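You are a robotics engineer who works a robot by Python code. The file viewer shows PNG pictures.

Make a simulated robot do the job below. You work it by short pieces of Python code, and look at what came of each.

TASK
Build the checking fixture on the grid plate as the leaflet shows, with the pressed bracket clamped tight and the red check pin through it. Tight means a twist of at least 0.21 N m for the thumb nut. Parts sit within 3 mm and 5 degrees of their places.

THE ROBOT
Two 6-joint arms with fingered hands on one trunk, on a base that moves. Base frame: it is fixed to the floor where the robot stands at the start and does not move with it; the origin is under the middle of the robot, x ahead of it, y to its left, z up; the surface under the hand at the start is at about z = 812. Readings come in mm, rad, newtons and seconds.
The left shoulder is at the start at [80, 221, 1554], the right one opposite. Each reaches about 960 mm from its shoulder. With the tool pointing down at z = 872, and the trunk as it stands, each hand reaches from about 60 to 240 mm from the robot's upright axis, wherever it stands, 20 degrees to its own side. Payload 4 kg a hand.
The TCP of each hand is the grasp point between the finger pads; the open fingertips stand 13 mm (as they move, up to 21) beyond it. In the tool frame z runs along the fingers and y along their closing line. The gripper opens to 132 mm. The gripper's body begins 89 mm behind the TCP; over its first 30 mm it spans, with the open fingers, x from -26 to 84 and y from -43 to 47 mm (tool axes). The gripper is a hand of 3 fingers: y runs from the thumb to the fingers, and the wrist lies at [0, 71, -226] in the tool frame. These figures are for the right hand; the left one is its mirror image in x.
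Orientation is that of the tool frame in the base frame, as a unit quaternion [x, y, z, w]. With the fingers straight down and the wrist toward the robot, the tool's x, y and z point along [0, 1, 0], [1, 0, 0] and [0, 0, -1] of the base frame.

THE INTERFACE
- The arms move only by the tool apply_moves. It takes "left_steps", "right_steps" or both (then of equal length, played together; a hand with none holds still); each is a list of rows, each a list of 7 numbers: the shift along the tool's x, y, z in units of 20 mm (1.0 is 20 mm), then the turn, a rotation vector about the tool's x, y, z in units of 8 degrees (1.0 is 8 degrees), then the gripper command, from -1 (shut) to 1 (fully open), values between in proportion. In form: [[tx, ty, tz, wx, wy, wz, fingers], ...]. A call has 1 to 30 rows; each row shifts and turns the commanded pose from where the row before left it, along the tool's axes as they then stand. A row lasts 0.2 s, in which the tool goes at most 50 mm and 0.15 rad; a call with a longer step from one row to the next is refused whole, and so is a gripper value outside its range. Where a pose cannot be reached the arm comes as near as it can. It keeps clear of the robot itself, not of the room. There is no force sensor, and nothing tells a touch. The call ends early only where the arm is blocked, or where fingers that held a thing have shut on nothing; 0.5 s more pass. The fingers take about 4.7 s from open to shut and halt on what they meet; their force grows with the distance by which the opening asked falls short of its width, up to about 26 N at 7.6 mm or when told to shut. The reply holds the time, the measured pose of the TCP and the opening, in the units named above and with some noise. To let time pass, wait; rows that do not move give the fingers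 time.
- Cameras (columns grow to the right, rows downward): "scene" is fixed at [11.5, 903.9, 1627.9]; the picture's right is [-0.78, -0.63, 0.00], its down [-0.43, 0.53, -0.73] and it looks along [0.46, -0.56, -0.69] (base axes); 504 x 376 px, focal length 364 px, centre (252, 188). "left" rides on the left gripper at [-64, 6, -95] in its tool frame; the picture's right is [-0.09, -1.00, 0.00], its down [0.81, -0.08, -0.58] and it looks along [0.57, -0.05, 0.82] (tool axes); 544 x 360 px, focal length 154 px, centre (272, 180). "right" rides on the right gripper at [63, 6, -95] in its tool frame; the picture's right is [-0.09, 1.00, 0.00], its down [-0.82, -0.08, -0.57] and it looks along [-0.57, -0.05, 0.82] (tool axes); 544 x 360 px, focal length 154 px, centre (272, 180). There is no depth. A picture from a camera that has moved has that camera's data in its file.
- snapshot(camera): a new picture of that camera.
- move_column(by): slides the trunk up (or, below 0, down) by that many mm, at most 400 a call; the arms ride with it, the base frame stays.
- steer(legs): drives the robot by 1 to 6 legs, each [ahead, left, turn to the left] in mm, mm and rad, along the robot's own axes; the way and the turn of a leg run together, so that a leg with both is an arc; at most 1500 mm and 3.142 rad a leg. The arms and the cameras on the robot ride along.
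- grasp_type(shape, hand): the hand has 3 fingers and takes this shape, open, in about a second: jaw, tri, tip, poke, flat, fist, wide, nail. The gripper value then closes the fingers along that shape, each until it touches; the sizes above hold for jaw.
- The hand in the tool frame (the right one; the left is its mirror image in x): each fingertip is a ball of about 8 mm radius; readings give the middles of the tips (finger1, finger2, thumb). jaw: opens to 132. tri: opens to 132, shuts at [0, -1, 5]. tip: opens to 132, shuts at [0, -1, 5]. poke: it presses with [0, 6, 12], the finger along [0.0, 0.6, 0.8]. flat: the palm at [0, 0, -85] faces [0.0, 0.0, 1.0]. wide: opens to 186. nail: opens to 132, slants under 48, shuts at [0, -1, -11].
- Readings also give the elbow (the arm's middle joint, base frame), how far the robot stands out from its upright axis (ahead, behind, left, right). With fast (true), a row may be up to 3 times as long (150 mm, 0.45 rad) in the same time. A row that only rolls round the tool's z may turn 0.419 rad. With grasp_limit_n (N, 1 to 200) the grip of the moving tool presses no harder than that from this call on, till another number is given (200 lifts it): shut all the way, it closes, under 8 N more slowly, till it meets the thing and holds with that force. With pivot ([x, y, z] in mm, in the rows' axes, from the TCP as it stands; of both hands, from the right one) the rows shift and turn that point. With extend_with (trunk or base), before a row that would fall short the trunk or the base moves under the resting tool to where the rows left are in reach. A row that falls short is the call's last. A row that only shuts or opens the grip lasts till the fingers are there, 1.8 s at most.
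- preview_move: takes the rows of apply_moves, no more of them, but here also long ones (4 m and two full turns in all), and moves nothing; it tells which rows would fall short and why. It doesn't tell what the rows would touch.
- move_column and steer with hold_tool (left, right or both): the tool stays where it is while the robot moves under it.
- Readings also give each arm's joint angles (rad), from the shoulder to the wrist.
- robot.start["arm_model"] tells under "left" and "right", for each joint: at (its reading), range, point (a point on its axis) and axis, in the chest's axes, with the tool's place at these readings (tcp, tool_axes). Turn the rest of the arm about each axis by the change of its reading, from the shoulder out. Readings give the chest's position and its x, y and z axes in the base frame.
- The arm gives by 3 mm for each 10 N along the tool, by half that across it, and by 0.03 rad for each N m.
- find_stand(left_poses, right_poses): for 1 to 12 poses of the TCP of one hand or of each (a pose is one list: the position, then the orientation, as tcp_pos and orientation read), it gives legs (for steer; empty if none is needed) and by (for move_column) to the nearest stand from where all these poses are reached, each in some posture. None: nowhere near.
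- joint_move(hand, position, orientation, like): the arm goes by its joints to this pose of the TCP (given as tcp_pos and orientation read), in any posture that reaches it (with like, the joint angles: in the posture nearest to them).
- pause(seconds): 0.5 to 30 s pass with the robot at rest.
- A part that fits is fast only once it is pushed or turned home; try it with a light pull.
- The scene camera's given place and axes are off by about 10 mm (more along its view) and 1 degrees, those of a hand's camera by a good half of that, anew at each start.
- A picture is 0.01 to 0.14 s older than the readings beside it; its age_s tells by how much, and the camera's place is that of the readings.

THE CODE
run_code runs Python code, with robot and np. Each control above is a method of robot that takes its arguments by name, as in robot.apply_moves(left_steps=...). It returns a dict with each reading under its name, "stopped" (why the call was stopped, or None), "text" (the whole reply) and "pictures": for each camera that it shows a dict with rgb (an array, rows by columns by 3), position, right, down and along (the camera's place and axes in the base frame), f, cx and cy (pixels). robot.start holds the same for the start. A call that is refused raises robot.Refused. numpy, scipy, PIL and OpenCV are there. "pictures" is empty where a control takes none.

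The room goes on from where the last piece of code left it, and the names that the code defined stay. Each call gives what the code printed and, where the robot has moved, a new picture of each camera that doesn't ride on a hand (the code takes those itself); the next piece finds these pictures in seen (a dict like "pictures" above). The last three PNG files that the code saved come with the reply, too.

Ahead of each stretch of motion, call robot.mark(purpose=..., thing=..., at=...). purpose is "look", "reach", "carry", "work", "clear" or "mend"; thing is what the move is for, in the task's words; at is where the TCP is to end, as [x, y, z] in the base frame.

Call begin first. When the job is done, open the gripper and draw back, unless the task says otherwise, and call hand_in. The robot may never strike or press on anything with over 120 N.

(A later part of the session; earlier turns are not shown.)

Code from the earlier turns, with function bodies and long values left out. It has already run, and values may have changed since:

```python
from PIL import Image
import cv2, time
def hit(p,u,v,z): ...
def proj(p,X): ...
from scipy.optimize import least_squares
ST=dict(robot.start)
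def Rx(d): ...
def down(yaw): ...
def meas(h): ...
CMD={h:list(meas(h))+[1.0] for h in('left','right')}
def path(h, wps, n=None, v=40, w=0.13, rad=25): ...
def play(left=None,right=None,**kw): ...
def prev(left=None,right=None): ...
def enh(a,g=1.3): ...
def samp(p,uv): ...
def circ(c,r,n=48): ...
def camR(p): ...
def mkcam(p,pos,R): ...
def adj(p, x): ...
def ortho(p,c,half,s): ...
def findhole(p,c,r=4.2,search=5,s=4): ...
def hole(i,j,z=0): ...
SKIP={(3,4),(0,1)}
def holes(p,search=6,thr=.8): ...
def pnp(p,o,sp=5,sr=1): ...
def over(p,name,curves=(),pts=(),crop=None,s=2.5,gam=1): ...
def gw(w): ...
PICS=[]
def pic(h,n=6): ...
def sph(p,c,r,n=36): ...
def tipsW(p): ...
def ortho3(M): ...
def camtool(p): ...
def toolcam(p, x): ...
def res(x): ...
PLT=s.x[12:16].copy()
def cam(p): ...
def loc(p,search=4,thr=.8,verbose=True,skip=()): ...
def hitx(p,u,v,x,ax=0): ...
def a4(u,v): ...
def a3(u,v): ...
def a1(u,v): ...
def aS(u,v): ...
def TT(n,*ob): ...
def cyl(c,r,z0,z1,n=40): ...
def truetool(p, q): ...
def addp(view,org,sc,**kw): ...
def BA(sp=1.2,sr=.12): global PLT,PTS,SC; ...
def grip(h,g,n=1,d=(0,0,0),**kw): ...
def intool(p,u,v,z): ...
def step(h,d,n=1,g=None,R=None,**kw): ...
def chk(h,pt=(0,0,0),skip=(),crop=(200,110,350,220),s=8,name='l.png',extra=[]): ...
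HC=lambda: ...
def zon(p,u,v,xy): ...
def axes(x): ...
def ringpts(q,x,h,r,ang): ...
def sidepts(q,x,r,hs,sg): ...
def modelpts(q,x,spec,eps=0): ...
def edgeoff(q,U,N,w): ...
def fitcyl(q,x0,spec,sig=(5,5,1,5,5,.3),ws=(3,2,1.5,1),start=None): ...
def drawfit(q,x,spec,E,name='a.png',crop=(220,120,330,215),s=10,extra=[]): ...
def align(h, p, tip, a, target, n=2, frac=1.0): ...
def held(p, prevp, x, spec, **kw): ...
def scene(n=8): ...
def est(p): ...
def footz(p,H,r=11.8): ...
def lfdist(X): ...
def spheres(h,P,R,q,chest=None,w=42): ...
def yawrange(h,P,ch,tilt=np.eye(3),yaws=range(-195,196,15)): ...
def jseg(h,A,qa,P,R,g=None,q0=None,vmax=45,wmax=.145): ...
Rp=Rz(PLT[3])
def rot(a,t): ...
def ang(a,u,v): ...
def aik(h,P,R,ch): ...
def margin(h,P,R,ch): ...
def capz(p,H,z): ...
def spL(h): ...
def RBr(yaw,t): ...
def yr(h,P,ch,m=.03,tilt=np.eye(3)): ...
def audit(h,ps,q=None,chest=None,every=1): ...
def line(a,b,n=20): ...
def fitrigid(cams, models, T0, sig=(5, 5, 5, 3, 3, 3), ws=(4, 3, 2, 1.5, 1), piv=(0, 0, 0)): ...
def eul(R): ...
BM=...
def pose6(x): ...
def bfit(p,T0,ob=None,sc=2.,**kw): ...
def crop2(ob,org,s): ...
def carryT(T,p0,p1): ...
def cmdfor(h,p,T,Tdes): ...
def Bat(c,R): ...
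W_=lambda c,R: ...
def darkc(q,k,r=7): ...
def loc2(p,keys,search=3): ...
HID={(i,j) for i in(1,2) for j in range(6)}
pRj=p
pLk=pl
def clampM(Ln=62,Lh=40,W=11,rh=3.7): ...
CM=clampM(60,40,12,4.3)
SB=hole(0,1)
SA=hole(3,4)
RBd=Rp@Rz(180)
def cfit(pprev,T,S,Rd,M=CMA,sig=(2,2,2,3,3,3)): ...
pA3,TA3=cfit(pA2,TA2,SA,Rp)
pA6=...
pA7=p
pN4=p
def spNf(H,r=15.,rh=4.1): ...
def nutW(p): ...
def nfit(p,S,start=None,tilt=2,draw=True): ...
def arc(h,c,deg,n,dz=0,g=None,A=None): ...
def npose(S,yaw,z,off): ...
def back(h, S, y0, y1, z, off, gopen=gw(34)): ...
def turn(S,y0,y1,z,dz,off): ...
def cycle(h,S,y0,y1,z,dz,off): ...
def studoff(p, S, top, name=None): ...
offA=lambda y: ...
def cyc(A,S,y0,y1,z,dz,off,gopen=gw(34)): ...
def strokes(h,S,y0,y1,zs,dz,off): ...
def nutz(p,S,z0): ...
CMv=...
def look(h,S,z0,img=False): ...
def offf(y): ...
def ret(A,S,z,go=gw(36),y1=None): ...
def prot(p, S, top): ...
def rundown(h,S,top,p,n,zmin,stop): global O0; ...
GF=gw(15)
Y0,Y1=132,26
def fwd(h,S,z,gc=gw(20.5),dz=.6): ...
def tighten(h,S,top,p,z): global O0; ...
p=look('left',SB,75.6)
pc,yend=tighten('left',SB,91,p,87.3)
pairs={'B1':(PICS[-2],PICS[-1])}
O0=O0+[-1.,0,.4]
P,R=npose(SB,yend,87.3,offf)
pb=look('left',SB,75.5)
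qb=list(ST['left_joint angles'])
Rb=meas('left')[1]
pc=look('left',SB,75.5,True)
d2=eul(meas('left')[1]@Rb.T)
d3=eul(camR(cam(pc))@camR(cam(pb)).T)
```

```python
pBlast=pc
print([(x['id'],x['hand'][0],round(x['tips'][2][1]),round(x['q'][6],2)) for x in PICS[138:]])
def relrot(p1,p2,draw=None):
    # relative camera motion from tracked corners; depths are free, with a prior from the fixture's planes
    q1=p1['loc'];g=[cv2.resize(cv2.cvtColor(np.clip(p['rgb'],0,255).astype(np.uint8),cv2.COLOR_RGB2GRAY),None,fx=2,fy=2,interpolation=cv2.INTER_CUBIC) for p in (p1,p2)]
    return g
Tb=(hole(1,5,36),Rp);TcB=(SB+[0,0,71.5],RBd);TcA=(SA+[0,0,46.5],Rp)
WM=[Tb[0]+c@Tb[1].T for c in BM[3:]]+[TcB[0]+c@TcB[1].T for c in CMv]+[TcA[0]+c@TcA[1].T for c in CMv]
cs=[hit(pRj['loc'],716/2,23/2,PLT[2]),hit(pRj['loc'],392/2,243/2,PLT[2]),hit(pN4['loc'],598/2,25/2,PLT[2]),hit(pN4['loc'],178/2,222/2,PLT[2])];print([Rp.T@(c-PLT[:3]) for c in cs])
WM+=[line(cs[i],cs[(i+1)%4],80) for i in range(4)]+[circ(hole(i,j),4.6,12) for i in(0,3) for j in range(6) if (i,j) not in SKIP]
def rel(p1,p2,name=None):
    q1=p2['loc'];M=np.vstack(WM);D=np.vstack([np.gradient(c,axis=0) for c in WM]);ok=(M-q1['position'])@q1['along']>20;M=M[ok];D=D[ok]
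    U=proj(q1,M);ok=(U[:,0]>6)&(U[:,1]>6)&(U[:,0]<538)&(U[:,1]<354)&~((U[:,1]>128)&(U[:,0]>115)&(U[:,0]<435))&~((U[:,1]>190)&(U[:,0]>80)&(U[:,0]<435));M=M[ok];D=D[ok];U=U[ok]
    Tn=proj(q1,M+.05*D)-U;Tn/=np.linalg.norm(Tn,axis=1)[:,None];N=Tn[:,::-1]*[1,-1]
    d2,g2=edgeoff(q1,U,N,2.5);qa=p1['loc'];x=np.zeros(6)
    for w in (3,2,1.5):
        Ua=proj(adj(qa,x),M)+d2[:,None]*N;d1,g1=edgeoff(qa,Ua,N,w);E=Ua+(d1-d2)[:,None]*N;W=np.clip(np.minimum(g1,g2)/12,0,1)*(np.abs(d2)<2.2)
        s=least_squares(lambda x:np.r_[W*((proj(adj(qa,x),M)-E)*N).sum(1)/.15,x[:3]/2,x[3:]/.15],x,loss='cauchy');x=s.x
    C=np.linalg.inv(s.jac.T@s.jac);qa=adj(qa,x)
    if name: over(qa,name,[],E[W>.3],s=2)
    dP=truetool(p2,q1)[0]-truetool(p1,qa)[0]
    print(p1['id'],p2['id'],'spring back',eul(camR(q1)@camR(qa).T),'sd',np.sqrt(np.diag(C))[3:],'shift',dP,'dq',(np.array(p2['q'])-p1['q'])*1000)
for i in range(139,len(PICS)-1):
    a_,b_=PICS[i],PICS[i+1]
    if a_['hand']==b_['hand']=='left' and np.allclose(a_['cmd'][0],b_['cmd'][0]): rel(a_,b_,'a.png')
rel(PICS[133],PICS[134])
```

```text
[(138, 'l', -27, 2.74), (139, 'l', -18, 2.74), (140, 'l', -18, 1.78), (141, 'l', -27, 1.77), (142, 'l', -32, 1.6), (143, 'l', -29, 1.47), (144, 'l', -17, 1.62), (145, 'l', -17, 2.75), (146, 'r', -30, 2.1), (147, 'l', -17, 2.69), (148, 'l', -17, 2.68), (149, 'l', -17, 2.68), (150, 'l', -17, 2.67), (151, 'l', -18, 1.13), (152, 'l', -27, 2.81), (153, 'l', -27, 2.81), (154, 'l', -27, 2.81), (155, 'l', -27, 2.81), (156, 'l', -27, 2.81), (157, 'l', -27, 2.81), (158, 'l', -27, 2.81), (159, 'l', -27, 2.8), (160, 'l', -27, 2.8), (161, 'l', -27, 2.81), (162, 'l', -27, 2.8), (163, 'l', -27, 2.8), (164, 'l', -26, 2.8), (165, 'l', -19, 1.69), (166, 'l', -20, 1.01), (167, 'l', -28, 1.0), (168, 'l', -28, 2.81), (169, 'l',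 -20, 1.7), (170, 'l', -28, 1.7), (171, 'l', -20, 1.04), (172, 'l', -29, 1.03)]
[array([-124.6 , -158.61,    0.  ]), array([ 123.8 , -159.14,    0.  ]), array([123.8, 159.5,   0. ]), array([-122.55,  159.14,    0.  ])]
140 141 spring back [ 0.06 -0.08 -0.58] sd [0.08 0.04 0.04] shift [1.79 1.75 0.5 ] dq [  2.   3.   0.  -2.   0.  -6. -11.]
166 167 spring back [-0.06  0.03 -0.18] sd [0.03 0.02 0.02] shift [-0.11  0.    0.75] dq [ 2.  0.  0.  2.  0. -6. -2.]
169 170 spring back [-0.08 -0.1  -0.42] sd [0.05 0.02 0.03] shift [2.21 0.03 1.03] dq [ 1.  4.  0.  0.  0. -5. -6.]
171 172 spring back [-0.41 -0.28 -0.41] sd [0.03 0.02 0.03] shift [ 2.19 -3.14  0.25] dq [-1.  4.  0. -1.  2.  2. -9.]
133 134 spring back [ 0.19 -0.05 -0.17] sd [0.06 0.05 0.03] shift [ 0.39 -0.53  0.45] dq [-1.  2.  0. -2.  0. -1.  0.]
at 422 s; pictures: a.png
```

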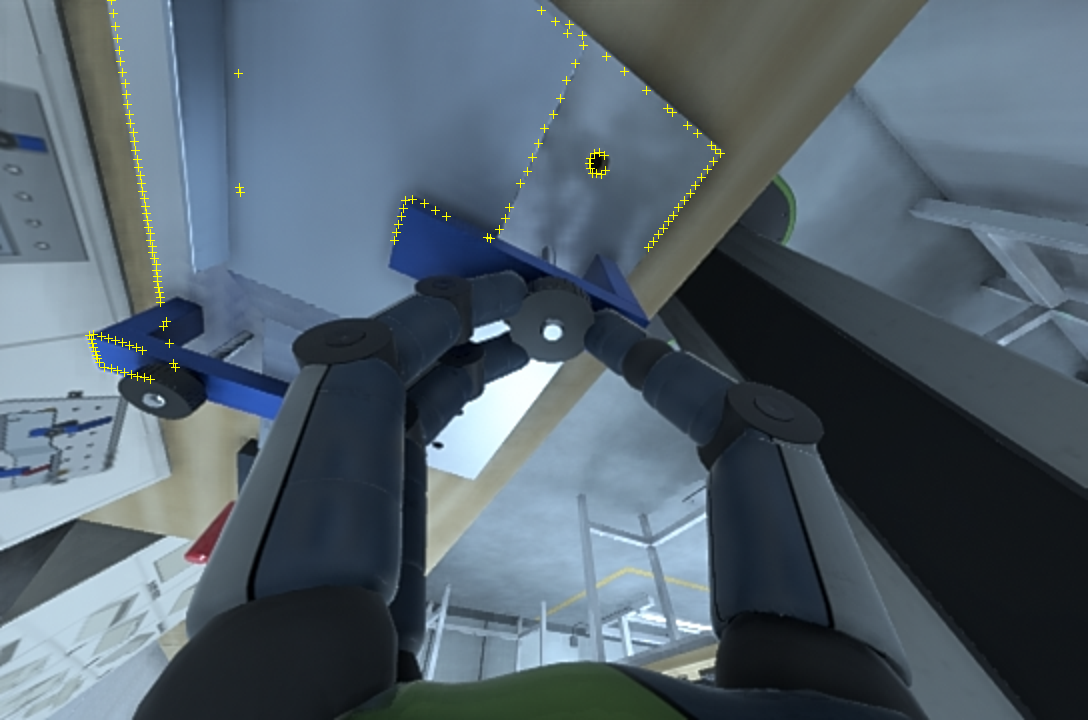

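```python
P,R,g=CMD['left'];y0=98
ps=[(*npose(SB,28+(y0-28)*f,87.4,offf),gw(38)) for f in (.18,.42,.66,.87,1)]
play(left=ps);p=look('left',SB,75.4);pB3a=p;print(prot(p,SB,91))
O0=O0+.8*((p['true'][0]-CMD['left'][0])-offf(y0))
P,R=npose(SB,y0,87.,offf);print(P-CMD['left'][0])
ps=[(P,R,gw(32)),(P,R,-1),(P,R,-1)]
for f in (4,9,14,19,24,29,34,39,44,49,54):
    Pn,Rn=npose(SB,y0-f,87.,offf);ps.append((Pn-Rn[:,0]*min(1,f/30)*1.5,Rn,-1))
play(left=ps);print(ST['left_fingertips']);pb=look('left',SB,75.4);print(prot(pb,SB,91))
grip('left',gw(40));pc=look('left',SB,75.4,True);print(prot(pc,SB,91));rel(pb,pc);pB3b,pB3c=pb,pc
```

```text
left tcp [ 563.2 -104.1  911.2] err [-3.32 -3.23  4.12] rot err [0.32 0.37 0.02] w 38.3 q [-0.469, -0.258, 0.0, 1.735, 0.62, -1.117, 2.014] chest [227.5, -127.7, 1578.3] t 423.8
  holes 5 true-cmd [-4.1 -2.5  2.3] grip centre [-0.2 -1.1 88.2] yaw err -0.02 nut base [ 0.43 -0.1  76.38]
2.4852459911321603
[ 0.14  0.88 -1.02]
left tcp [ 565.4 -104.9  908.6] err [-1.62 -3.26  2.83] rot err [ 0.11 -0.04 -0.01] w 23.2 q [-0.443, -0.094, 0.0, 1.581, 0.654, -1.726, 1.244] chest [229.4, -128.6, 1577.8] t 428.0
[[-11.7, 13.0, 4.4], [12.4, 19.2, 4.2], [-0.4, -19.0, 3.0]]
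no holes
  holes 0 true-cmd [-2.6 -3.   2.3] grip centre [ 2.6 -2.6 86.9] yaw err 0.07 nut base [-0.21 -0.54 74.79]
2.061634120940198
left tcp [ 564.7 -103.5  908.3] err [-2.32 -1.86  2.53] rot err [ 0.3   0.12 -0.16] w 40.5 q [-0.442, -0.093, 0.0, 1.578, 0.653, -1.733, 1.241] chest [227.8, -129.2, 1578.0] t 429.2
no holes
  holes 0 true-cmd [-3.6 -1.7  3.4] grip centre [ 1.7 -1.3 88. ] yaw err -0.34 nut base [-0.07 -0.81 76.27]
2.176200943514118
174 175 spring back [ 0.14  0.22 -0.24] sd [0.04 0.03 0.02] shift [-1.04  1.41 -0.08] dq [ 1.  1.  0. -3. -1. -7. -3.]
at 429 s; pictures: scene, l.png
```

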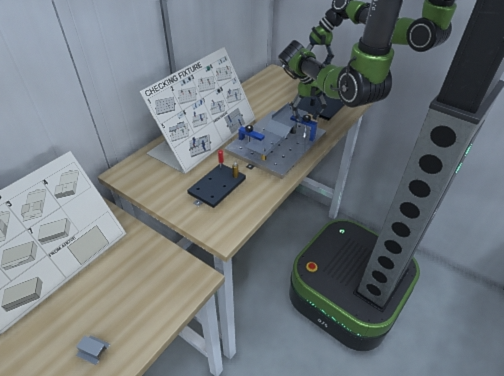

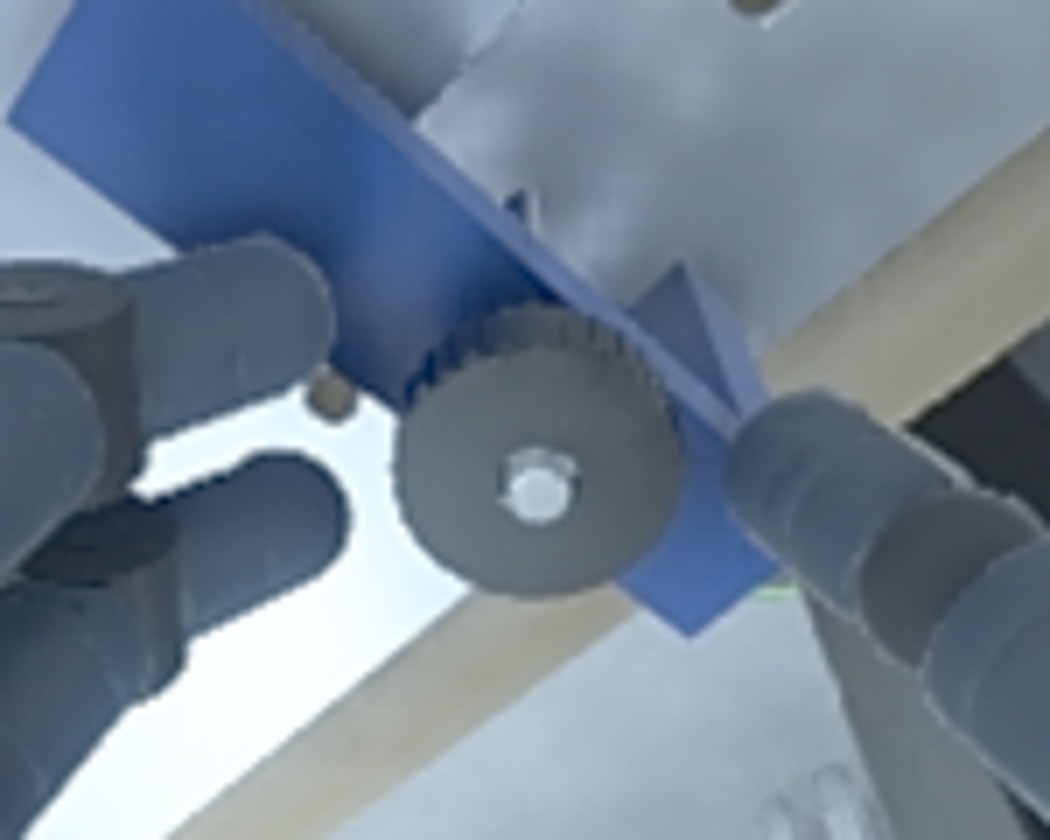

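```python
from scipy.ndimage import map_coordinates,gaussian_filter1d
def unwrap(p,S,ztop,r=14.8,span=75,hs=np.linspace(-9.5,.5,21)):
    q=p['loc'];x,E=fitcyl(q,np.r_[S[:2],S[2]+ztop,0,0],[('ring',0,15,120,240),('ring',0,15,-40,70),('ring',-10.6,15,-25,60)],sig=(3,3,.01,.01,.01,.01),ws=(3,2,1.5,1))
    c=x[:3];a0=np.degrees(np.arctan2(*(q['position']-c)[[1,0]]));an=a0+np.arange(-span,span,.5);t=np.radians(an)
    G=q['rgb'].mean(2);rows=[]
    for h in hs:
        U=proj(q,c+np.stack([r*np.cos(t),r*np.sin(t),0*t+h],1));rows.append(map_coordinates(G,[U[:,1]-.5,U[:,0]-.5],order=3))
    return an,np.array(rows)
ids=list(range(163,176));W=Image.new('L',(1200,70*len(ids)));UW={}
for k,i in enumerate(ids):
    an,A=unwrap(PICS[i],SB,88);UW[i]=(an,A);B=A-gaussian_filter1d(A,14,axis=1)
    W.paste(Image.fromarray(np.clip(128+B*12,0,255).astype(np.uint8)).resize((1200,66),Image.BICUBIC),(0,70*k))
W.save('a.png')
Ns=np.arange(20,70);pw=np.zeros(len(Ns))
for i in ids:
    an,A=UW[i];s=(A-gaussian_filter1d(A,14,axis=1))[3:16].mean(0);pw+=np.array([abs((s*np.exp(1j*N*np.radians(an))).mean())**2 for N in Ns])
print(dict(zip(Ns.tolist(),pw.round(2).tolist())))
over(cam(PICS[95]),'b.png',[],crop=(0,10,110,110),s=9,gam=.6)
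```

```text
{20: 1.56, 21: 2.74, 22: 5.09, 23: 5.32, 24: 5.14, 25: 9.49, 26: 16.04, 27: 14.15, 28: 6.21, 29: 5.23, 30: 9.65, 31: 8.99, 32: 4.82, 33: 3.52, 34: 3.54, 35: 2.61, 36: 1.62, 37: 1.06, 38: 0.94, 39: 0.82, 40: 0.83, 41: 1.04, 42: 0.95, 43: 0.69, 44: 0.49, 45: 0.47, 46: 0.54, 47: 0.45, 48: 0.34, 49: 0.39, 50: 0.51, 51: 0.41, 52: 0.31, 53: 0.31, 54: 0.26, 55: 0.39, 56: 0.59, 57: 0.57, 58: 0.39, 59: 0.24, 60: 0.18, 61: 0.11, 62: 0.09, 63: 0.14, 64: 0.15, 65: 0.1, 66: 0.06, 67: 0.08, 68: 0.08, 69: 0.04}
at 429 s; pictures: a.png, b.png
```

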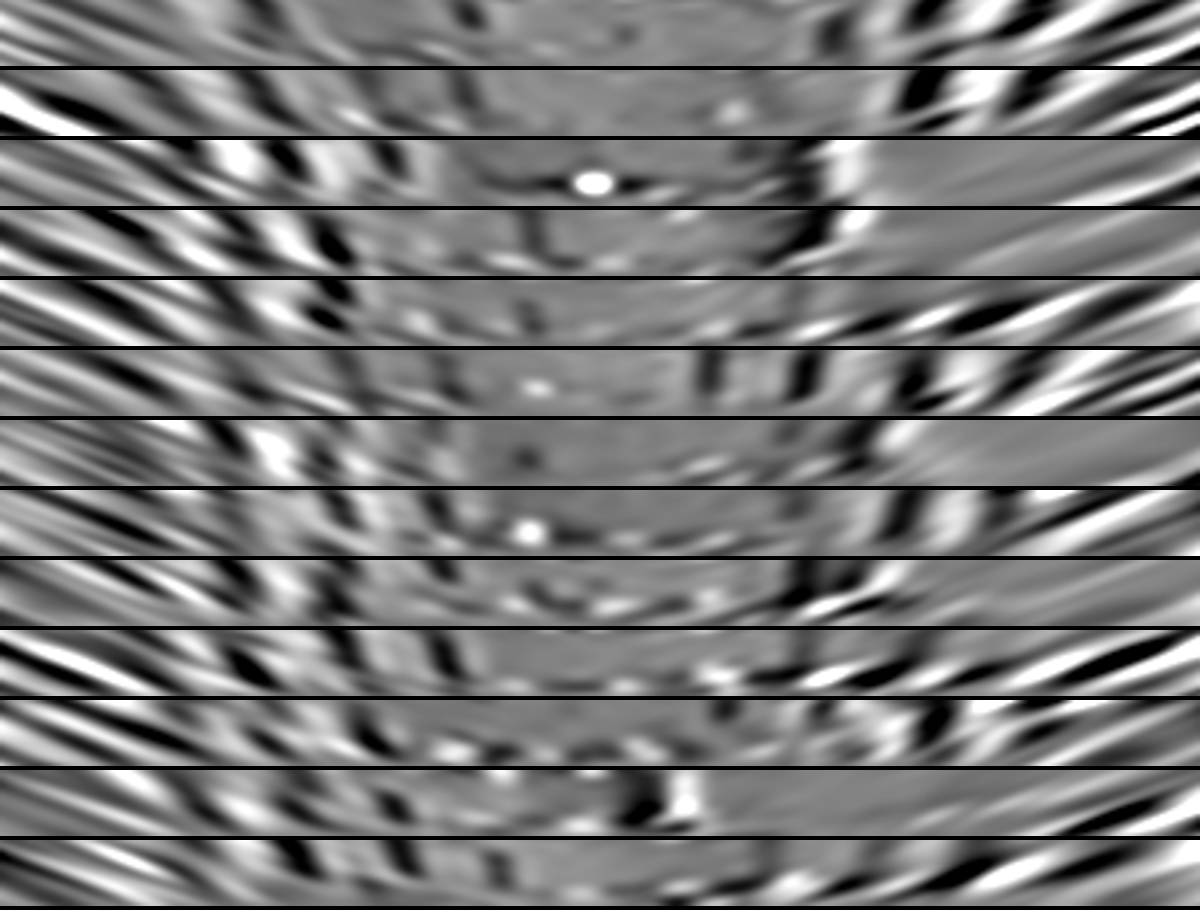

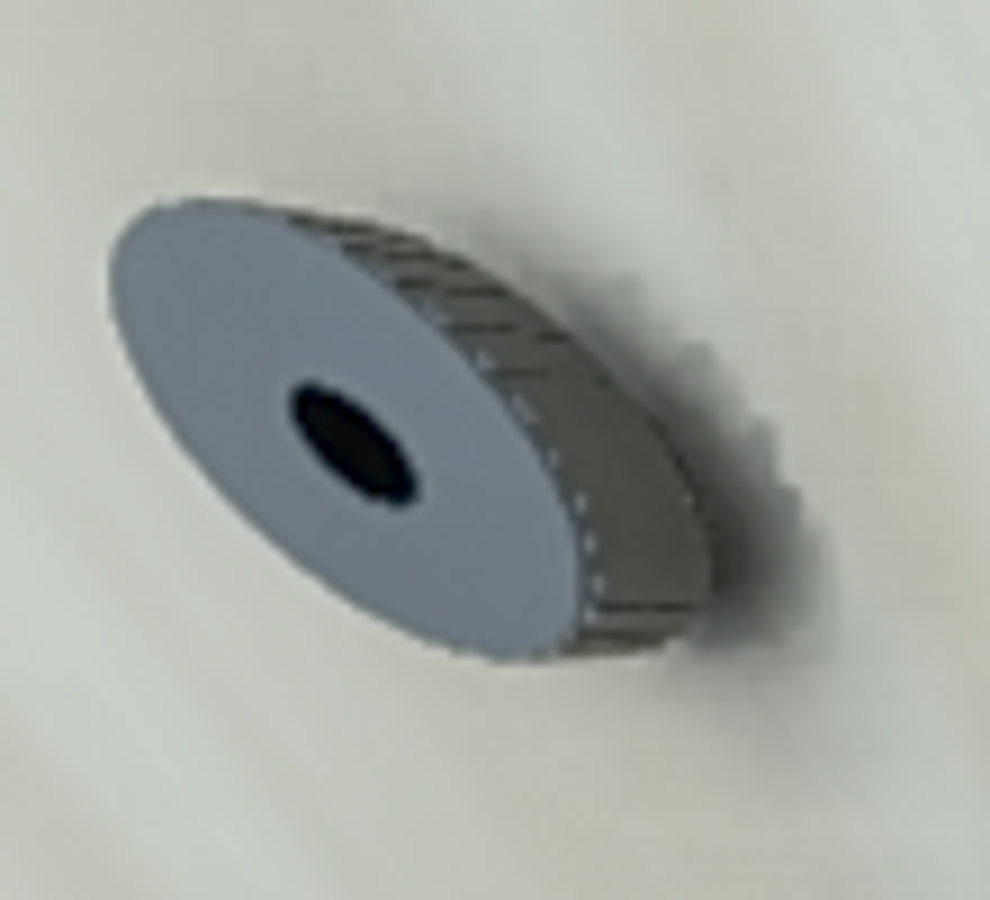

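```python
y0=92;O0=O0+[.3,.3,.4]
P,R,g=CMD['left'];ps=[];dP=P-npose(SB,44,87.,offf)[0]
for f in (.22,.52,.8,1):
    Pn,Rn=npose(SB,44+(y0-44)*f,87.,offf);ps.append((Pn+dP*(1-f)+Rn[:,0]*2.*f,Rn,gw(38)))
play(left=ps);p=look('left',SB,75.4);pB4a=p;ex=p['cen']@p['true'][1][:,0];print('offset along x',ex)
P,R,g=CMD['left'];dx=np.clip(2.2-ex,-1.5,1.5);O0=O0-R[:,0]*dx*.7;P=P+R[:,0]*dx
ps=[(P,R,gw(33)),(P,R,-1),(P,R,-1)]
for f in (5,11,17,23,29,35,41,47,53,59,64):
    Pn,Rn=npose(SB,y0-f,87.,offf);ps.append((Pn+Rn[:,0]*(2.-1.3*max(0,f-30)/34),Rn,-1))
play(left=ps);print(ST['left_fingertips']);pb=look('left',SB,75.4);over(pb['loc'],'l1.png',[],crop=(200,100,350,220),s=7,gam=.6)
grip('left',gw(42));pc=look('left',SB,75.4,True);print(prot(pc,SB,91));rel(pb,pc);pB4b,pB4c=pb,pc
ids=[172,173,175,pB4a['id'],pc['id']];W=Image.new('L',(1200,100*len(ids)))
for k,i in enumerate(ids):
    an,A=unwrap(PICS[i],SB,88);B=A-gaussian_filter1d(A,14,axis=1);print(i,an[150])
    W.paste(Image.fromarray(np.clip(128+B*12,0,255).astype(np.uint8)).resize((1200,96),Image.BICUBIC),(int(round((an[150]%12-6)*8)),100*k))
W.save('a.png')
```

```text
left tcp [ 561.8 -103.5  908.8] err [-2.47 -3.04  3.17] rot err [ 0.23 -0.23  0.18] w 38.8 q [-0.459, -0.251, 0.0, 1.724, 0.651, -1.178, 1.906] chest [227.6, -129.2, 1578.0] t 430.6
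  holes 5 true-cmd [-3.8 -1.8  2. ] grip centre [-2.  -0.  86.4] yaw err 0.05 nut base [-0.12 -0.08 75.56]
offset along x 1.7725197226024072
left tcp [558.6 -95.9 907.1] err [-6.33  4.4   1.82] rot err [0.85 0.29 0.66] w 20.8 q [-0.468, -0.063, 0.0, 1.541, 0.579, -1.876, 1.042] chest [226.2, -125.9, 1579.0] t 434.7
[[-11.6, 21.7, 4.7], [11.7, 5.0, 2.1], [-0.3, -16.1, 2.5]]
no holes
  holes 0 true-cmd [-9.3  4.   0.7] grip centre [-6.   5.5 84.8] yaw err 0.53 nut base [-0.42 -0.98 74.33]
left tcp [ 562.5 -102.   908.7] err [-2.43 -1.7   3.42] rot err [ 0.35 -0.08 -0.01] w 42.6 q [-0.469, -0.049, 0.0, 1.534, 0.581, -1.876, 1.031] chest [228.6, -128.6, 1577.8] t 436.5
  holes 3 true-cmd [-3.2 -0.9  2.5] grip centre [ 0.1  0.6 86.6] yaw err -0.18 nut base [-0.68  0.57 75.14]
2.265440982322275
177 178 spring back [-0.49 -0.36 -0.64] sd [0.04 0.02 0.02] shift [ 6.39 -6.18  1.58] dq [ -1.  14.   0.  -7.   2.   0. -11.]
172 -53.16143646913517
173 15.531073690229112
175 -36.89806200861019
176 10.845510967610005
178 -53.01840854951836
at 436 s; pictures: scene, l1.png, l.png, a.png
```

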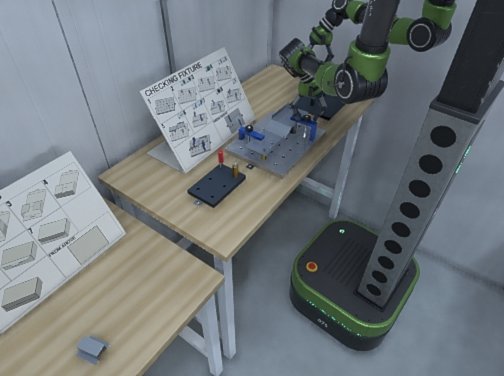

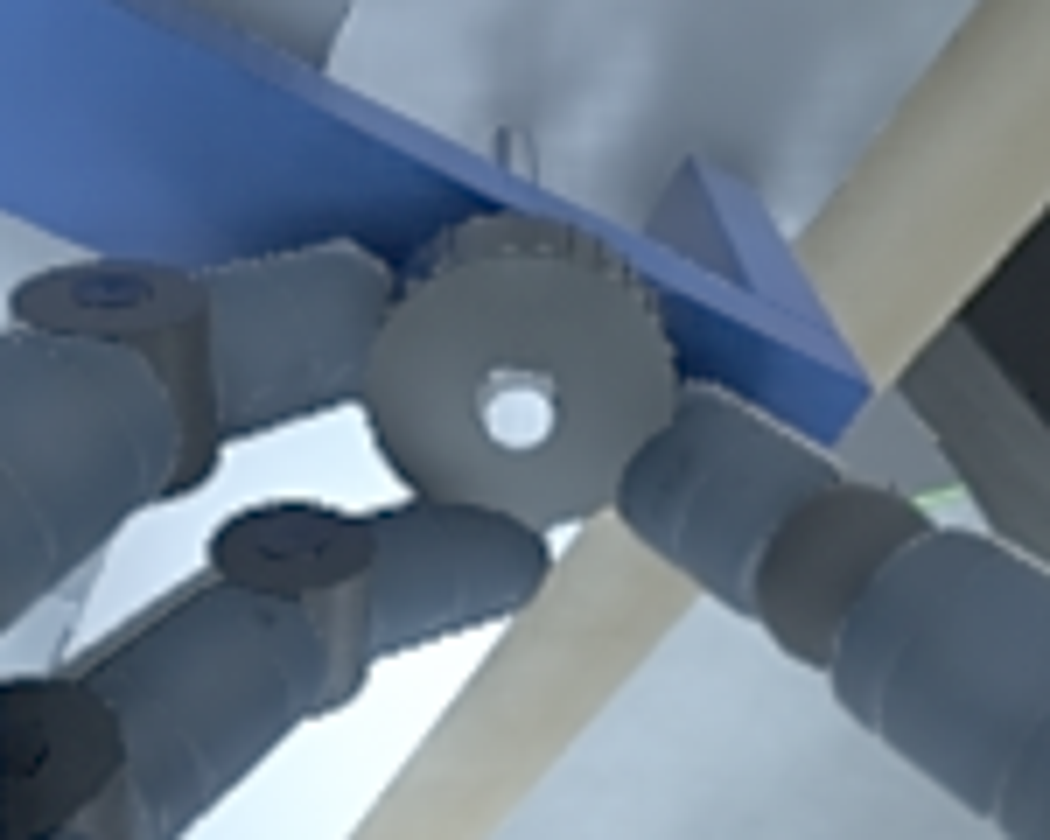

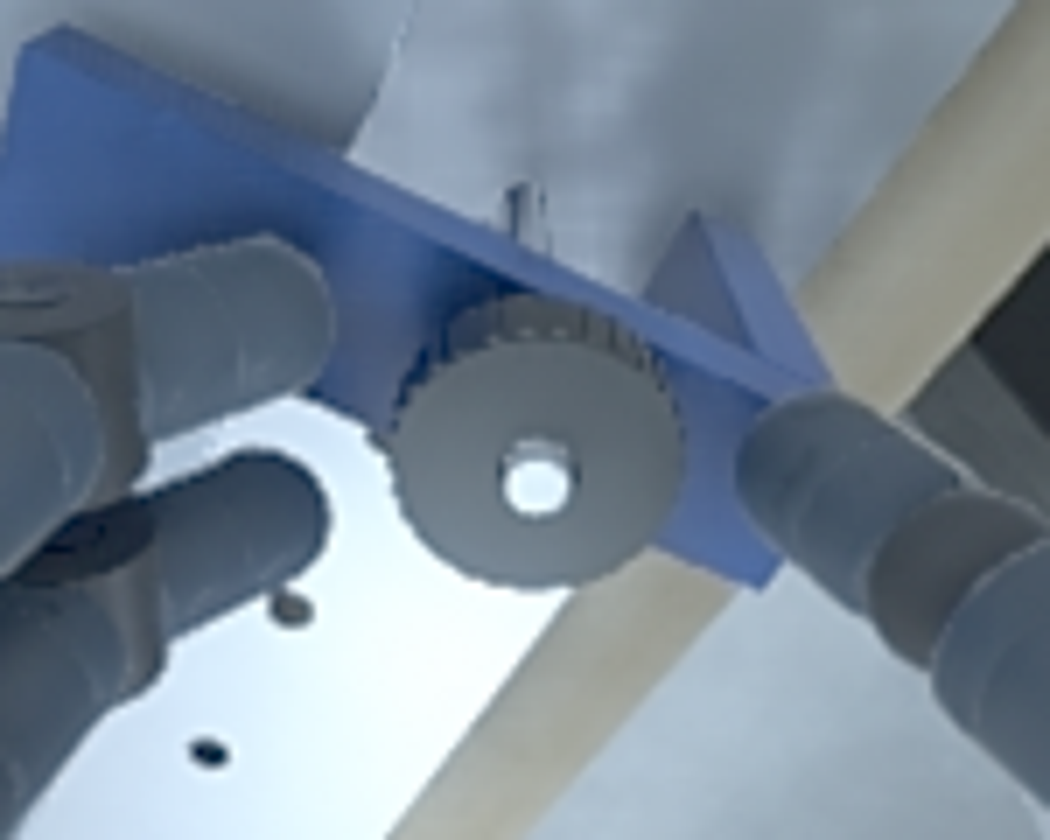

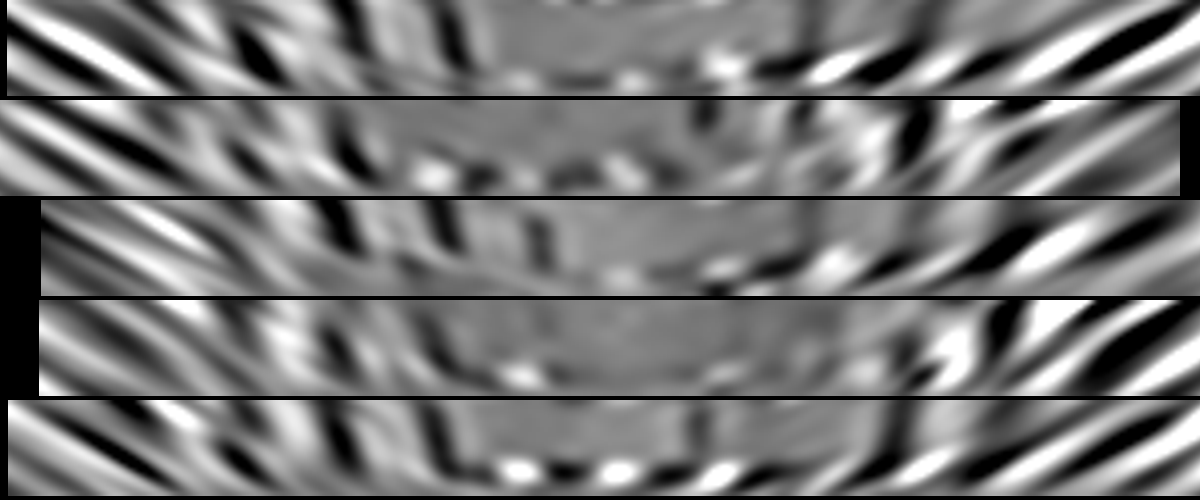

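```python
T,E=fitrigid([pB4a['loc']],[CMv],(SB+[0,0,71.5],RBd),sig=(3,3,3,.5,.5,4),ws=(3,2,1.5,1));print('clamp B',T[0]-SB,eul(T[1]@RBd.T))
CMD['left'][0]=CMD['left'][0]+[-1.2,0,2.]
PP=np.array([675.5,237.2]);H2=hole(1,4,36)
q=pA6['loc'];over(q,'r.png',[circ((*PP,z),r,24) for z,r in((819.5,5),(850,8),(895.6,8))],crop=(10,160,140,245),s=8,gam=.7)
ch=ST['chest position'];print(yr('left',(*PP,885),ch),yr('left',(*PP,960),ch),yr('left',H2+[0,0,35],ch),yr('left',H2+[0,0,100],ch))
P=CMD['left'][0]
psL=path('left',[(P+[0,0,38],None,None,20),((590,-20,960),down(58),None),((672,215,955),down(122),None),((*PP,935),down(128),gw(40))]);audit('left',psL,every=2);prev(left=psL)
```

```text
clamp B [ 0.59 -0.19 71.83] [0.11 0.64 3.22]
[(-150, -5, 145), (50, -165, 145)] [(-150, -45, 105), (85, -165, 110)] [(-180, -55, 125), (40, 165, 125)] [(-180, -80, 100), (65, 165, 100)]
0 [ 564. -100.  926.] tilt 0 [-0.45 -0.06  1.59  0.59 -1.93  1.04] e 0.0 leaf 218 zmin 912 ymin -179
2 [570. -81. 949.] tilt 0 [-0.38 -0.09  1.69  0.62 -1.95  1.13] e 0.0 leaf 224 zmin 934 ymin -155
4 [583. -43. 956.] tilt 0 [-0.23 -0.13  1.75  0.66 -1.9   1.24] e 0.0 leaf 217 zmin 941 ymin -104
6 [597.   1. 960.] tilt 0 [-0.07 -0.15  1.79  0.67 -1.86  1.31] e 0.0 leaf 207 zmin 945 ymin -62
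8 [616.  54. 958.] tilt 0 [ 0.11 -0.15  1.78  0.68 -1.81  1.37] e 0.0 leaf 191 zmin 944 ymin -14
10 [634. 106. 957.] tilt 0 [ 0.27 -0.12  1.75  0.69 -1.75  1.44] e 0.0 leaf 171 zmin 943 ymin 12
12 [652. 158. 956.] tilt 0 [ 0.4  -0.08  1.7   0.7  -1.68  1.52] e 0.0 leaf 153 zmin 942 ymin 18
14 [671. 211. 955.] tilt 0 [ 0.51 -0.02  1.63  0.7  -1.58  1.63] e 0.0 leaf 138 zmin 941 ymin 30
15 [676. 237. 935.] tilt 0 [ 0.56  0.01  1.54  0.7  -1.49  1.64] e 0.0 leaf 119 zmin 921 ymin 37
every row is in reach
left fingertips at the last pose, as now bent (base frame): [[667.0, 265.0, 933.0], [647.0, 251.0, 933.0], [694.0, 211.0, 933.0]]
at 436 s; pictures: scene, r.png
```

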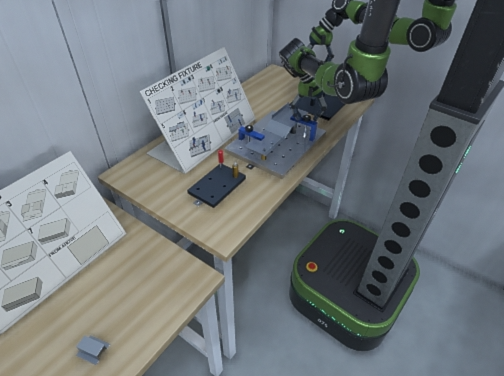

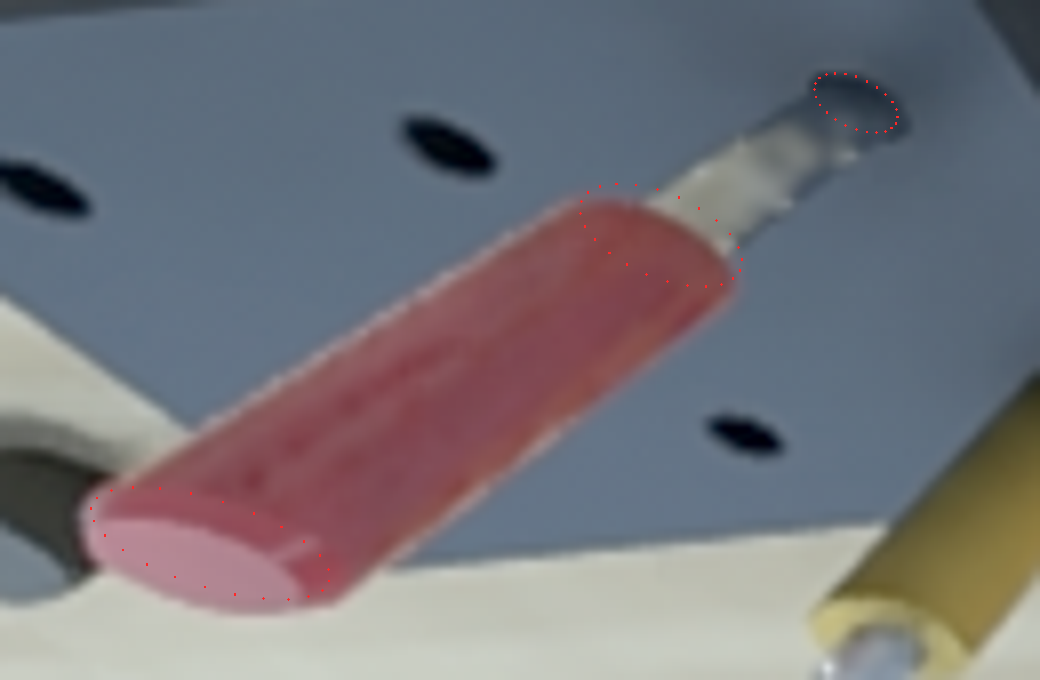

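```python
CMn=[line((-58,12,0),(-24,12,0),14),line((-58,-12,0),(-24,-12,0),14),CM[2],CM[3]]
for i in (145,152,158,164,168,170,173,176):
    T,E=fitrigid([PICS[i]['loc']],[CMn],(SB+[0.5,0.2,71.5],RBd),sig=(.6,.6,.6,.2,.2,4),ws=(3,2,1.5,1));print(i,T[0]-SB,eul(T[1]@RBd.T))
over(PICS[176]['loc'],'l.png',[SB+[0.5,0.2,71.5]+c@RBd.T for c in CMn]+HC(),crop=(190,50,370,220),s=6,gam=.7)
```

```text
145 [ 0.54  0.29 72.45] [-0.02 -0.05  1.42]
152 [ 0.98 -0.37 71.81] [-0.   -0.04  1.32]
158 [ 0.84 -0.46 71.77] [-0.02 -0.05  1.47]
164 [ 0.86 -0.45 71.59] [-0.01 -0.07  2.36]
168 [ 0.88 -0.81 71.48] [ 0.   -0.04  3.75]
170 [ 0.67 -0.54 71.79] [-0.02  0.47  3.76]
173 [ 0.74 -0.37 71.86] [0.01 0.54 3.36]
176 [ 0.6  -0.29 71.77] [0.02 0.66 3.35]
at 436 s; pictures: l.png
```

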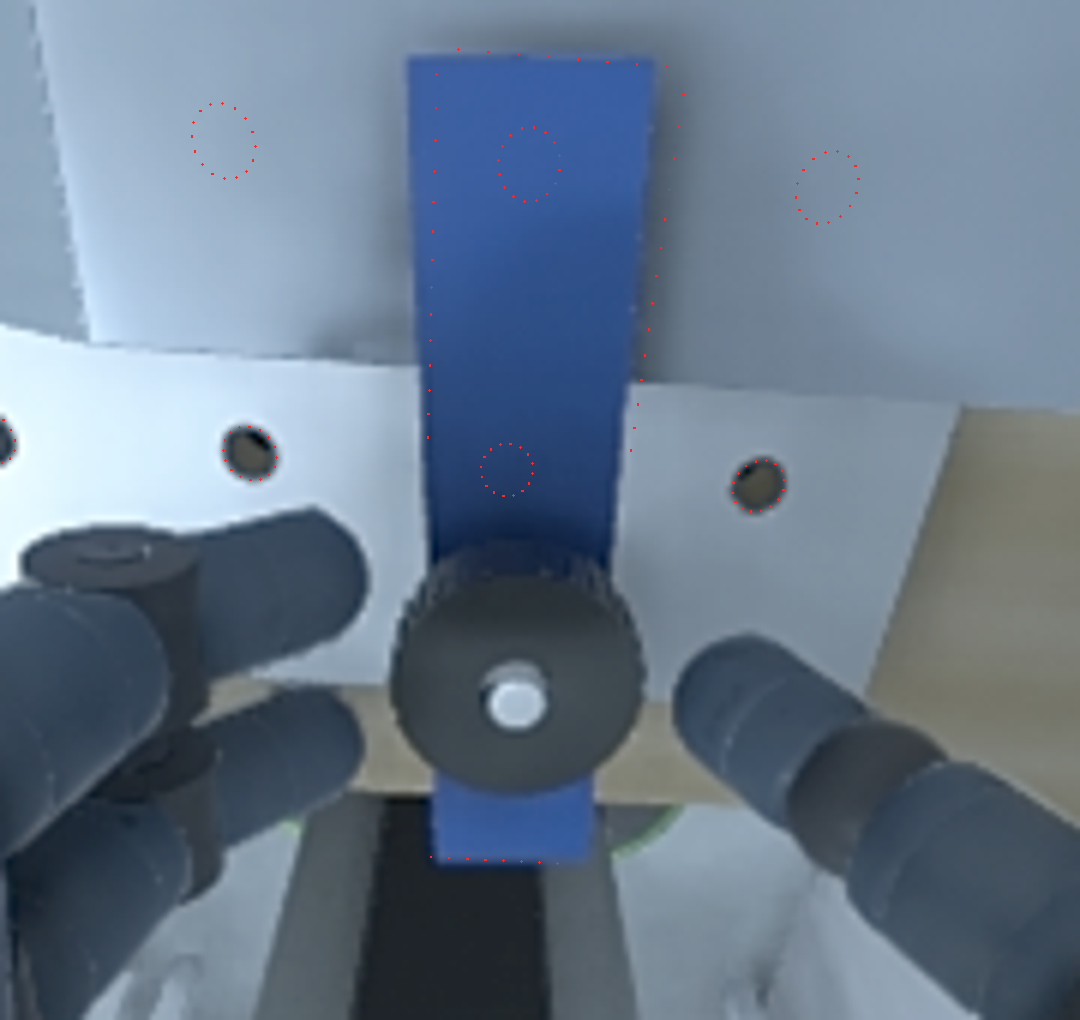

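```python
robot.mark(purpose='reach',thing='red check pin',at=[675.5,237.2,886])
play(left=psL)
pl=pic('left');ql=est(pl);pP0=pl;print(pl['true'][0]-CMD['left'][0])
q2=loc(pl,skip=HID);print(truetool(pl,q2)[0]-pl['true'][0])
if len(pl.get('holes',[]))>=3: pl['loc']=ql=q2;pl['true']=truetool(pl,q2)
over(ql,'l0.png',HC(),s=2,gam=.7)
over(ql,'l.png',[circ((*PP,z),r,24) for z,r in((819.5,5),(851.5,8),(896.5,8))],crop=(230,100,320,190),s=11,gam=.7)
```

```text
left tcp [675.6 234.1 938.8] err [ 0.1 -3.1  3.8] rot err [ 0.11  0.04 -0.55] w 40.3 q [0.553, -0.002, 0.0, 1.569, 0.693, -1.497, 1.653] chest [228.1, -128.4, 1578.6] t 440.3
[-0.37 -2.87  3.35]
loc 2 shift [-1.46 -0.9  -1.15] rot [-0.02 -0.01 -0.01] rms 0.088
[-1.96 -0.67 -1.59]
at 440 s; pictures: scene, l0.png, l.png
```

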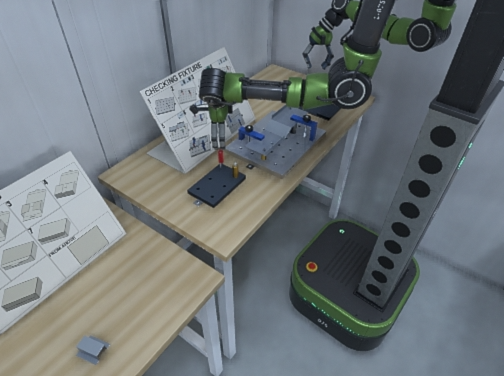

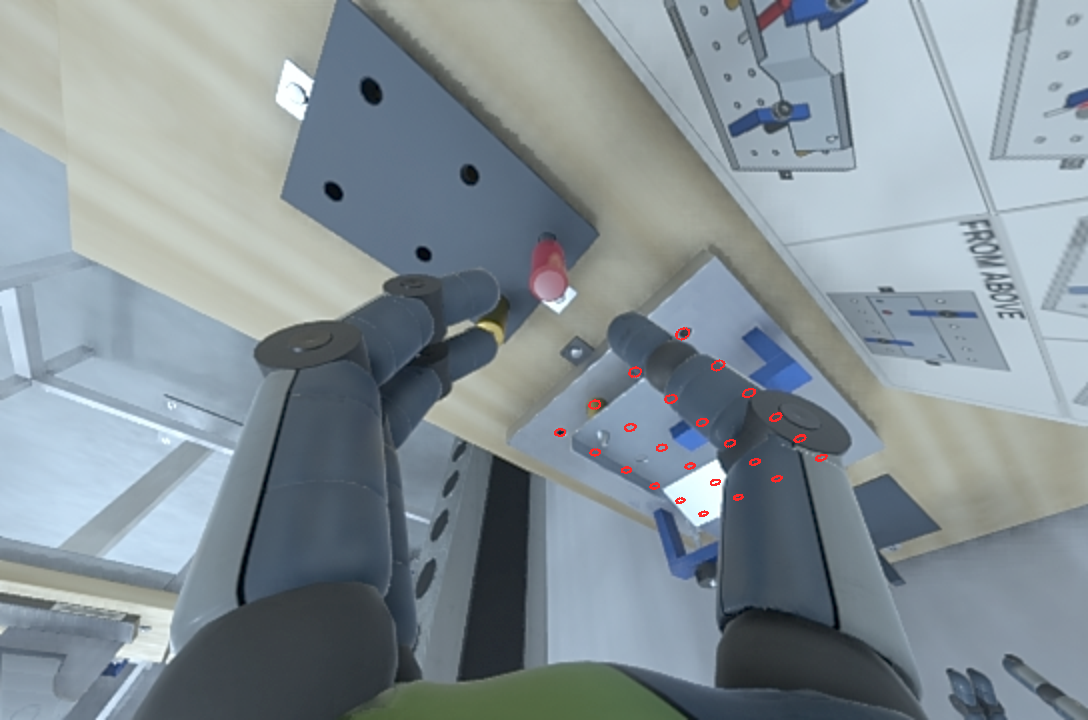

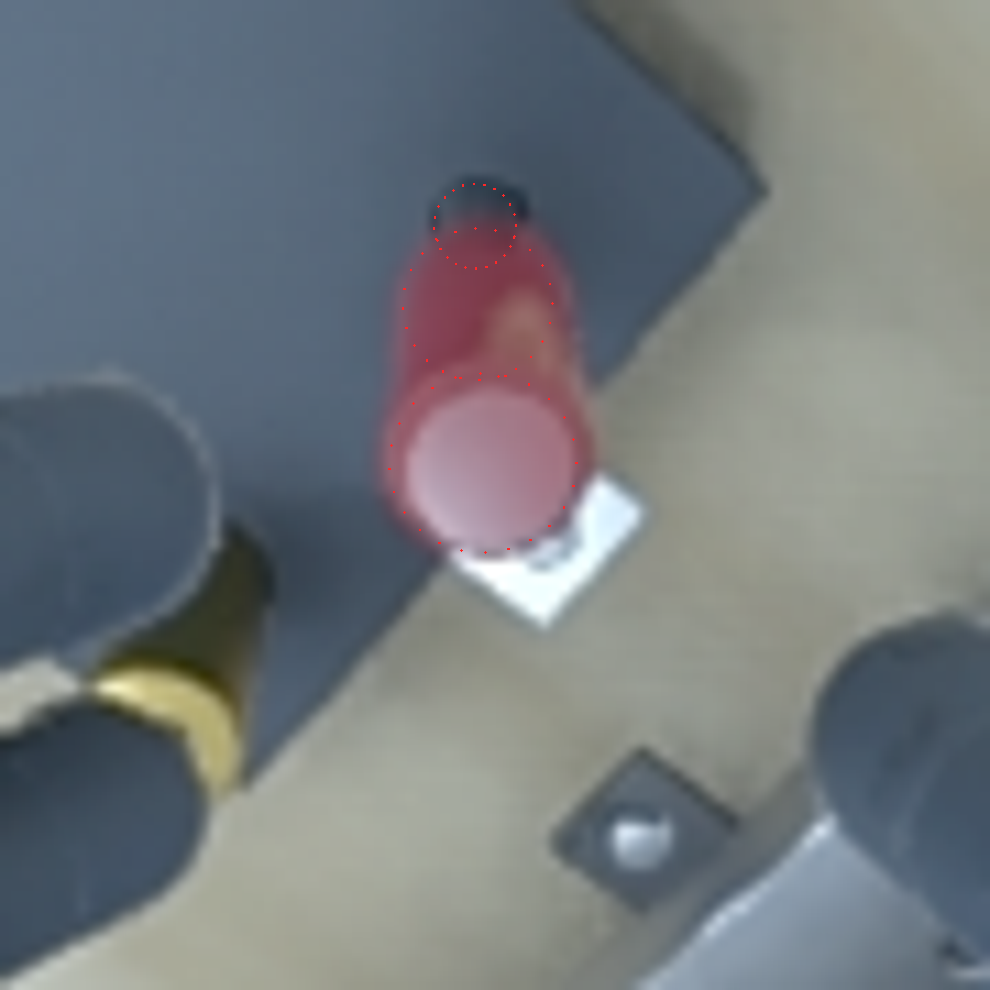

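```python
print(spL(32))
spP=[('ring',45,7.,-180,175),('side',9,3,41,1),('side',9,3,41,-1),('ring',0.3,8.8,-60,60)]
def fitmany(qs,x0,spec,sig=(3,3,3,3,3,.3)):
    x=np.r_[x0,np.zeros(6-len(x0))];x0=x.copy()
    for w in (3,2,1.5,1):
        dat=[]
        for q in qs:
            U=proj(q,modelpts(q,x,spec));Tn=proj(q,modelpts(q,x,spec,.2))-U;Tn/=np.linalg.norm(Tn,axis=1)[:,None];N=Tn[:,::-1]*[1,-1];d,g=edgeoff(q,U,N,w);dat.append((q,U+d[:,None]*N,N,np.clip(g/15,0,1)))
        x=least_squares(lambda x:np.r_[np.concatenate([W*((proj(q,modelpts(q,x,spec))-E)*N).sum(1)/.3 for q,E,N,W in dat]),(x-x0)/np.array(sig)*2],x,loss='cauchy').x
    return x
xP=fitmany([pA3['loc'],pA6['loc'],pA7['loc'],pLk['loc'],q2],np.r_[PP,851.5,0,0],spP);print(xP)
x,E=fitcyl(ql,xP,spP,sig=(3,3,.3,.3,.3,.01));print(x)
b,a_=axes(x);RP=down(128);Pg=b+a_*35-RP@[0,2.,0]-(pl['true'][0]-CMD['left'][0]);print(Pg)
play(left=path('left',[(Pg+[0,0,25],RP,gw(36)),(Pg,RP,gw(32),15)],n=3))
pl=pic('left');ql=est(pl);pP1=pl
x,E=fitcyl(ql,x,spP,sig=(3,3,2,.3,.3,.01));b,a_=axes(x);P,R=pl['true'];print(x,R.T@(b+35*a_-P));xP1=x
drawfit(ql,x,spP,E,name='l.png',crop=(220,110,330,205),s=10)
```

```text
[('ring', 31.7, 9.9, -140, -75), ('ring', 31.7, 9.9, 75, 140), ('ring', 32, 9.5, -60, 60), ('ring', 0.2, 9.9, 0, 80), ('side', 10, 2, 30, 1), ('side', 10, 22, 30, -1)]
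[675.21 237.51 852.72  -0.08  -0.82  -0.04]
[676.73 237.2  852.77  -1.02  -0.48  -0.03]
[677.71 238.2  884.41]
left tcp [677.1 235.8 887.5] err [-0.61 -2.4   3.09] rot err [ 0.22  0.07 -0.08] w 31.9 q [0.552, 0.028, 0.0, 1.388, 0.705, -1.374, 1.559] chest [228.1, -128.2, 1578.6] t 441.4
[676.27 236.73 851.91  -1.02  -0.49  -0.03] [0.47 1.18 0.63]
at 441 s; pictures: scene, l.png
```

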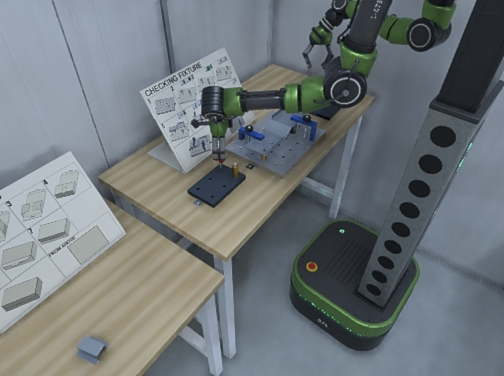

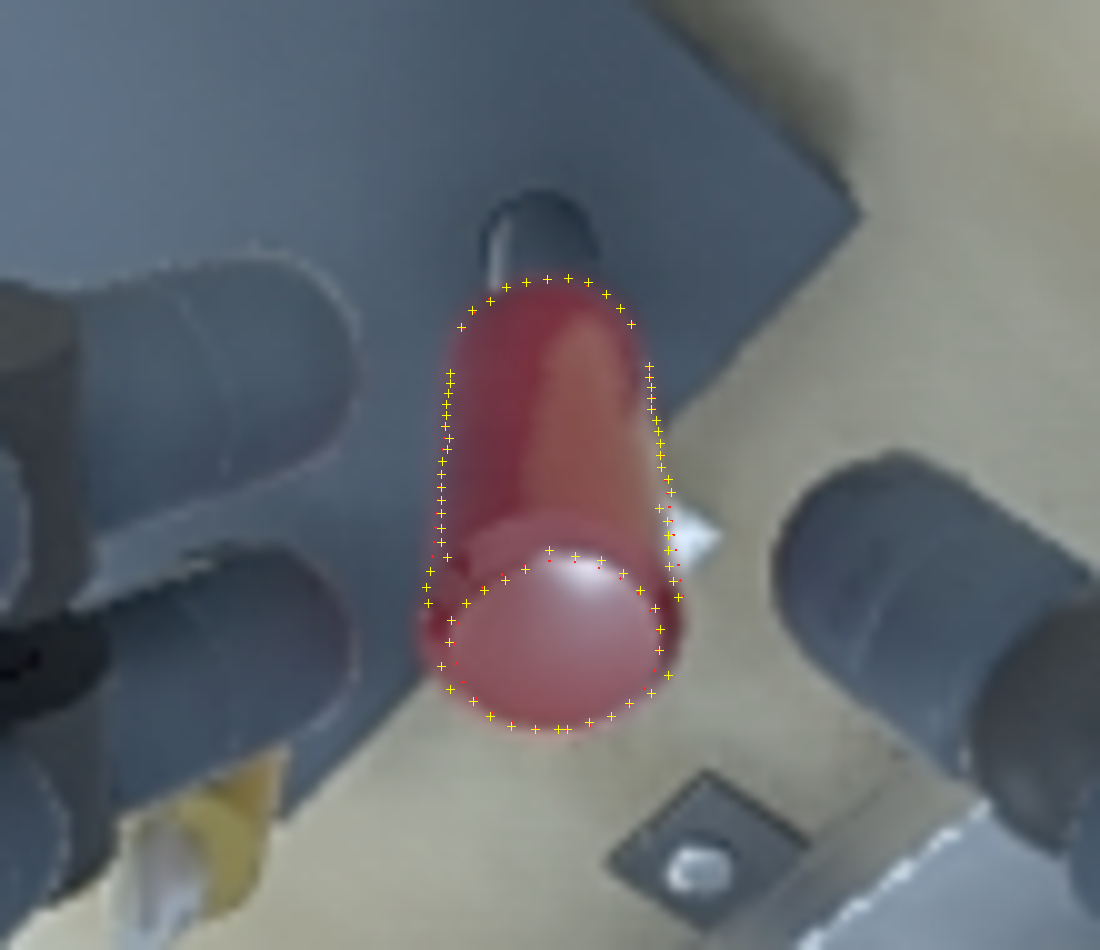

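```python
P,R,g=CMD['left'];P=P+R@[.3,-.7,0]
play(left=[(P,R,gw(28)),(P,R,-1),(P,R,-1)],grasp_limit_n=18);print(ST['left_fingertips'])
if 6<ST['left_width']<18:
    robot.mark(purpose='carry',thing='red check pin',at=[float(v) for v in H2+[0,0,36]])
    play(left=[(P+[0,0,z],R,-1) for z in (6,14,24,45,72)])
pl=pic('left');ql=est(pl);pP2=pl
spP2=[('ring',45,7.,-180,175),('side',9,3,14,1),('side',9,3,10,-1),('ring',0.3,8.8,-60,60),('ring',43,9,70,130),('ring',43,9,-130,-70)]
x,E=held(pl,pP1,xP1,spP2,sig=(4,4,2,5,5,.01));b,a_=axes(x);P,R=pl['true'];print(x,R.T@(b+35*a_-P),R.T@a_);xP2=x
drawfit(ql,x,spP2,E,name='l.png',crop=(220,110,330,205),s=10)
S=scene(16);u=proj(S,b);over(S,'s.png',[np.array([b-a_*L for L in (0,40,45,50,55)])],crop=(u[0]-25,u[1]-25,u[0]+25,u[1]+25),s=16,gam=.7)
```

```text
left tcp [678.2 235.4 887.3] err [ 0.29 -2.06  2.89] rot err [ 0.32  0.11 -0.08] w 8.9 q [0.55, 0.03, 0.0, 1.384, 0.705, -1.372, 1.559] chest [228.2, -128.1, 1578.6] t 443.5
[[-11.8, 11.0, 4.9], [12.2, 10.8, 4.3], [-0.2, -12.0, 2.8]]
left tcp [678.9 235.3 957.1] err [ 0.99 -2.16  0.69] rot err [ 0.32  0.11 -0.08] w 8.8 q [0.55, -0.002, 0.0, 1.628, 0.689, -1.536, 1.695] chest [228.4, -128.1, 1578.6] t 445.2
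[677.92 238.58 926.1   -0.37   0.75   0.  ] [-1.35  3.1  -3.44] [-0.01  0.02 -1.  ]
at 445 s; pictures: scene, l.png, s.png
```

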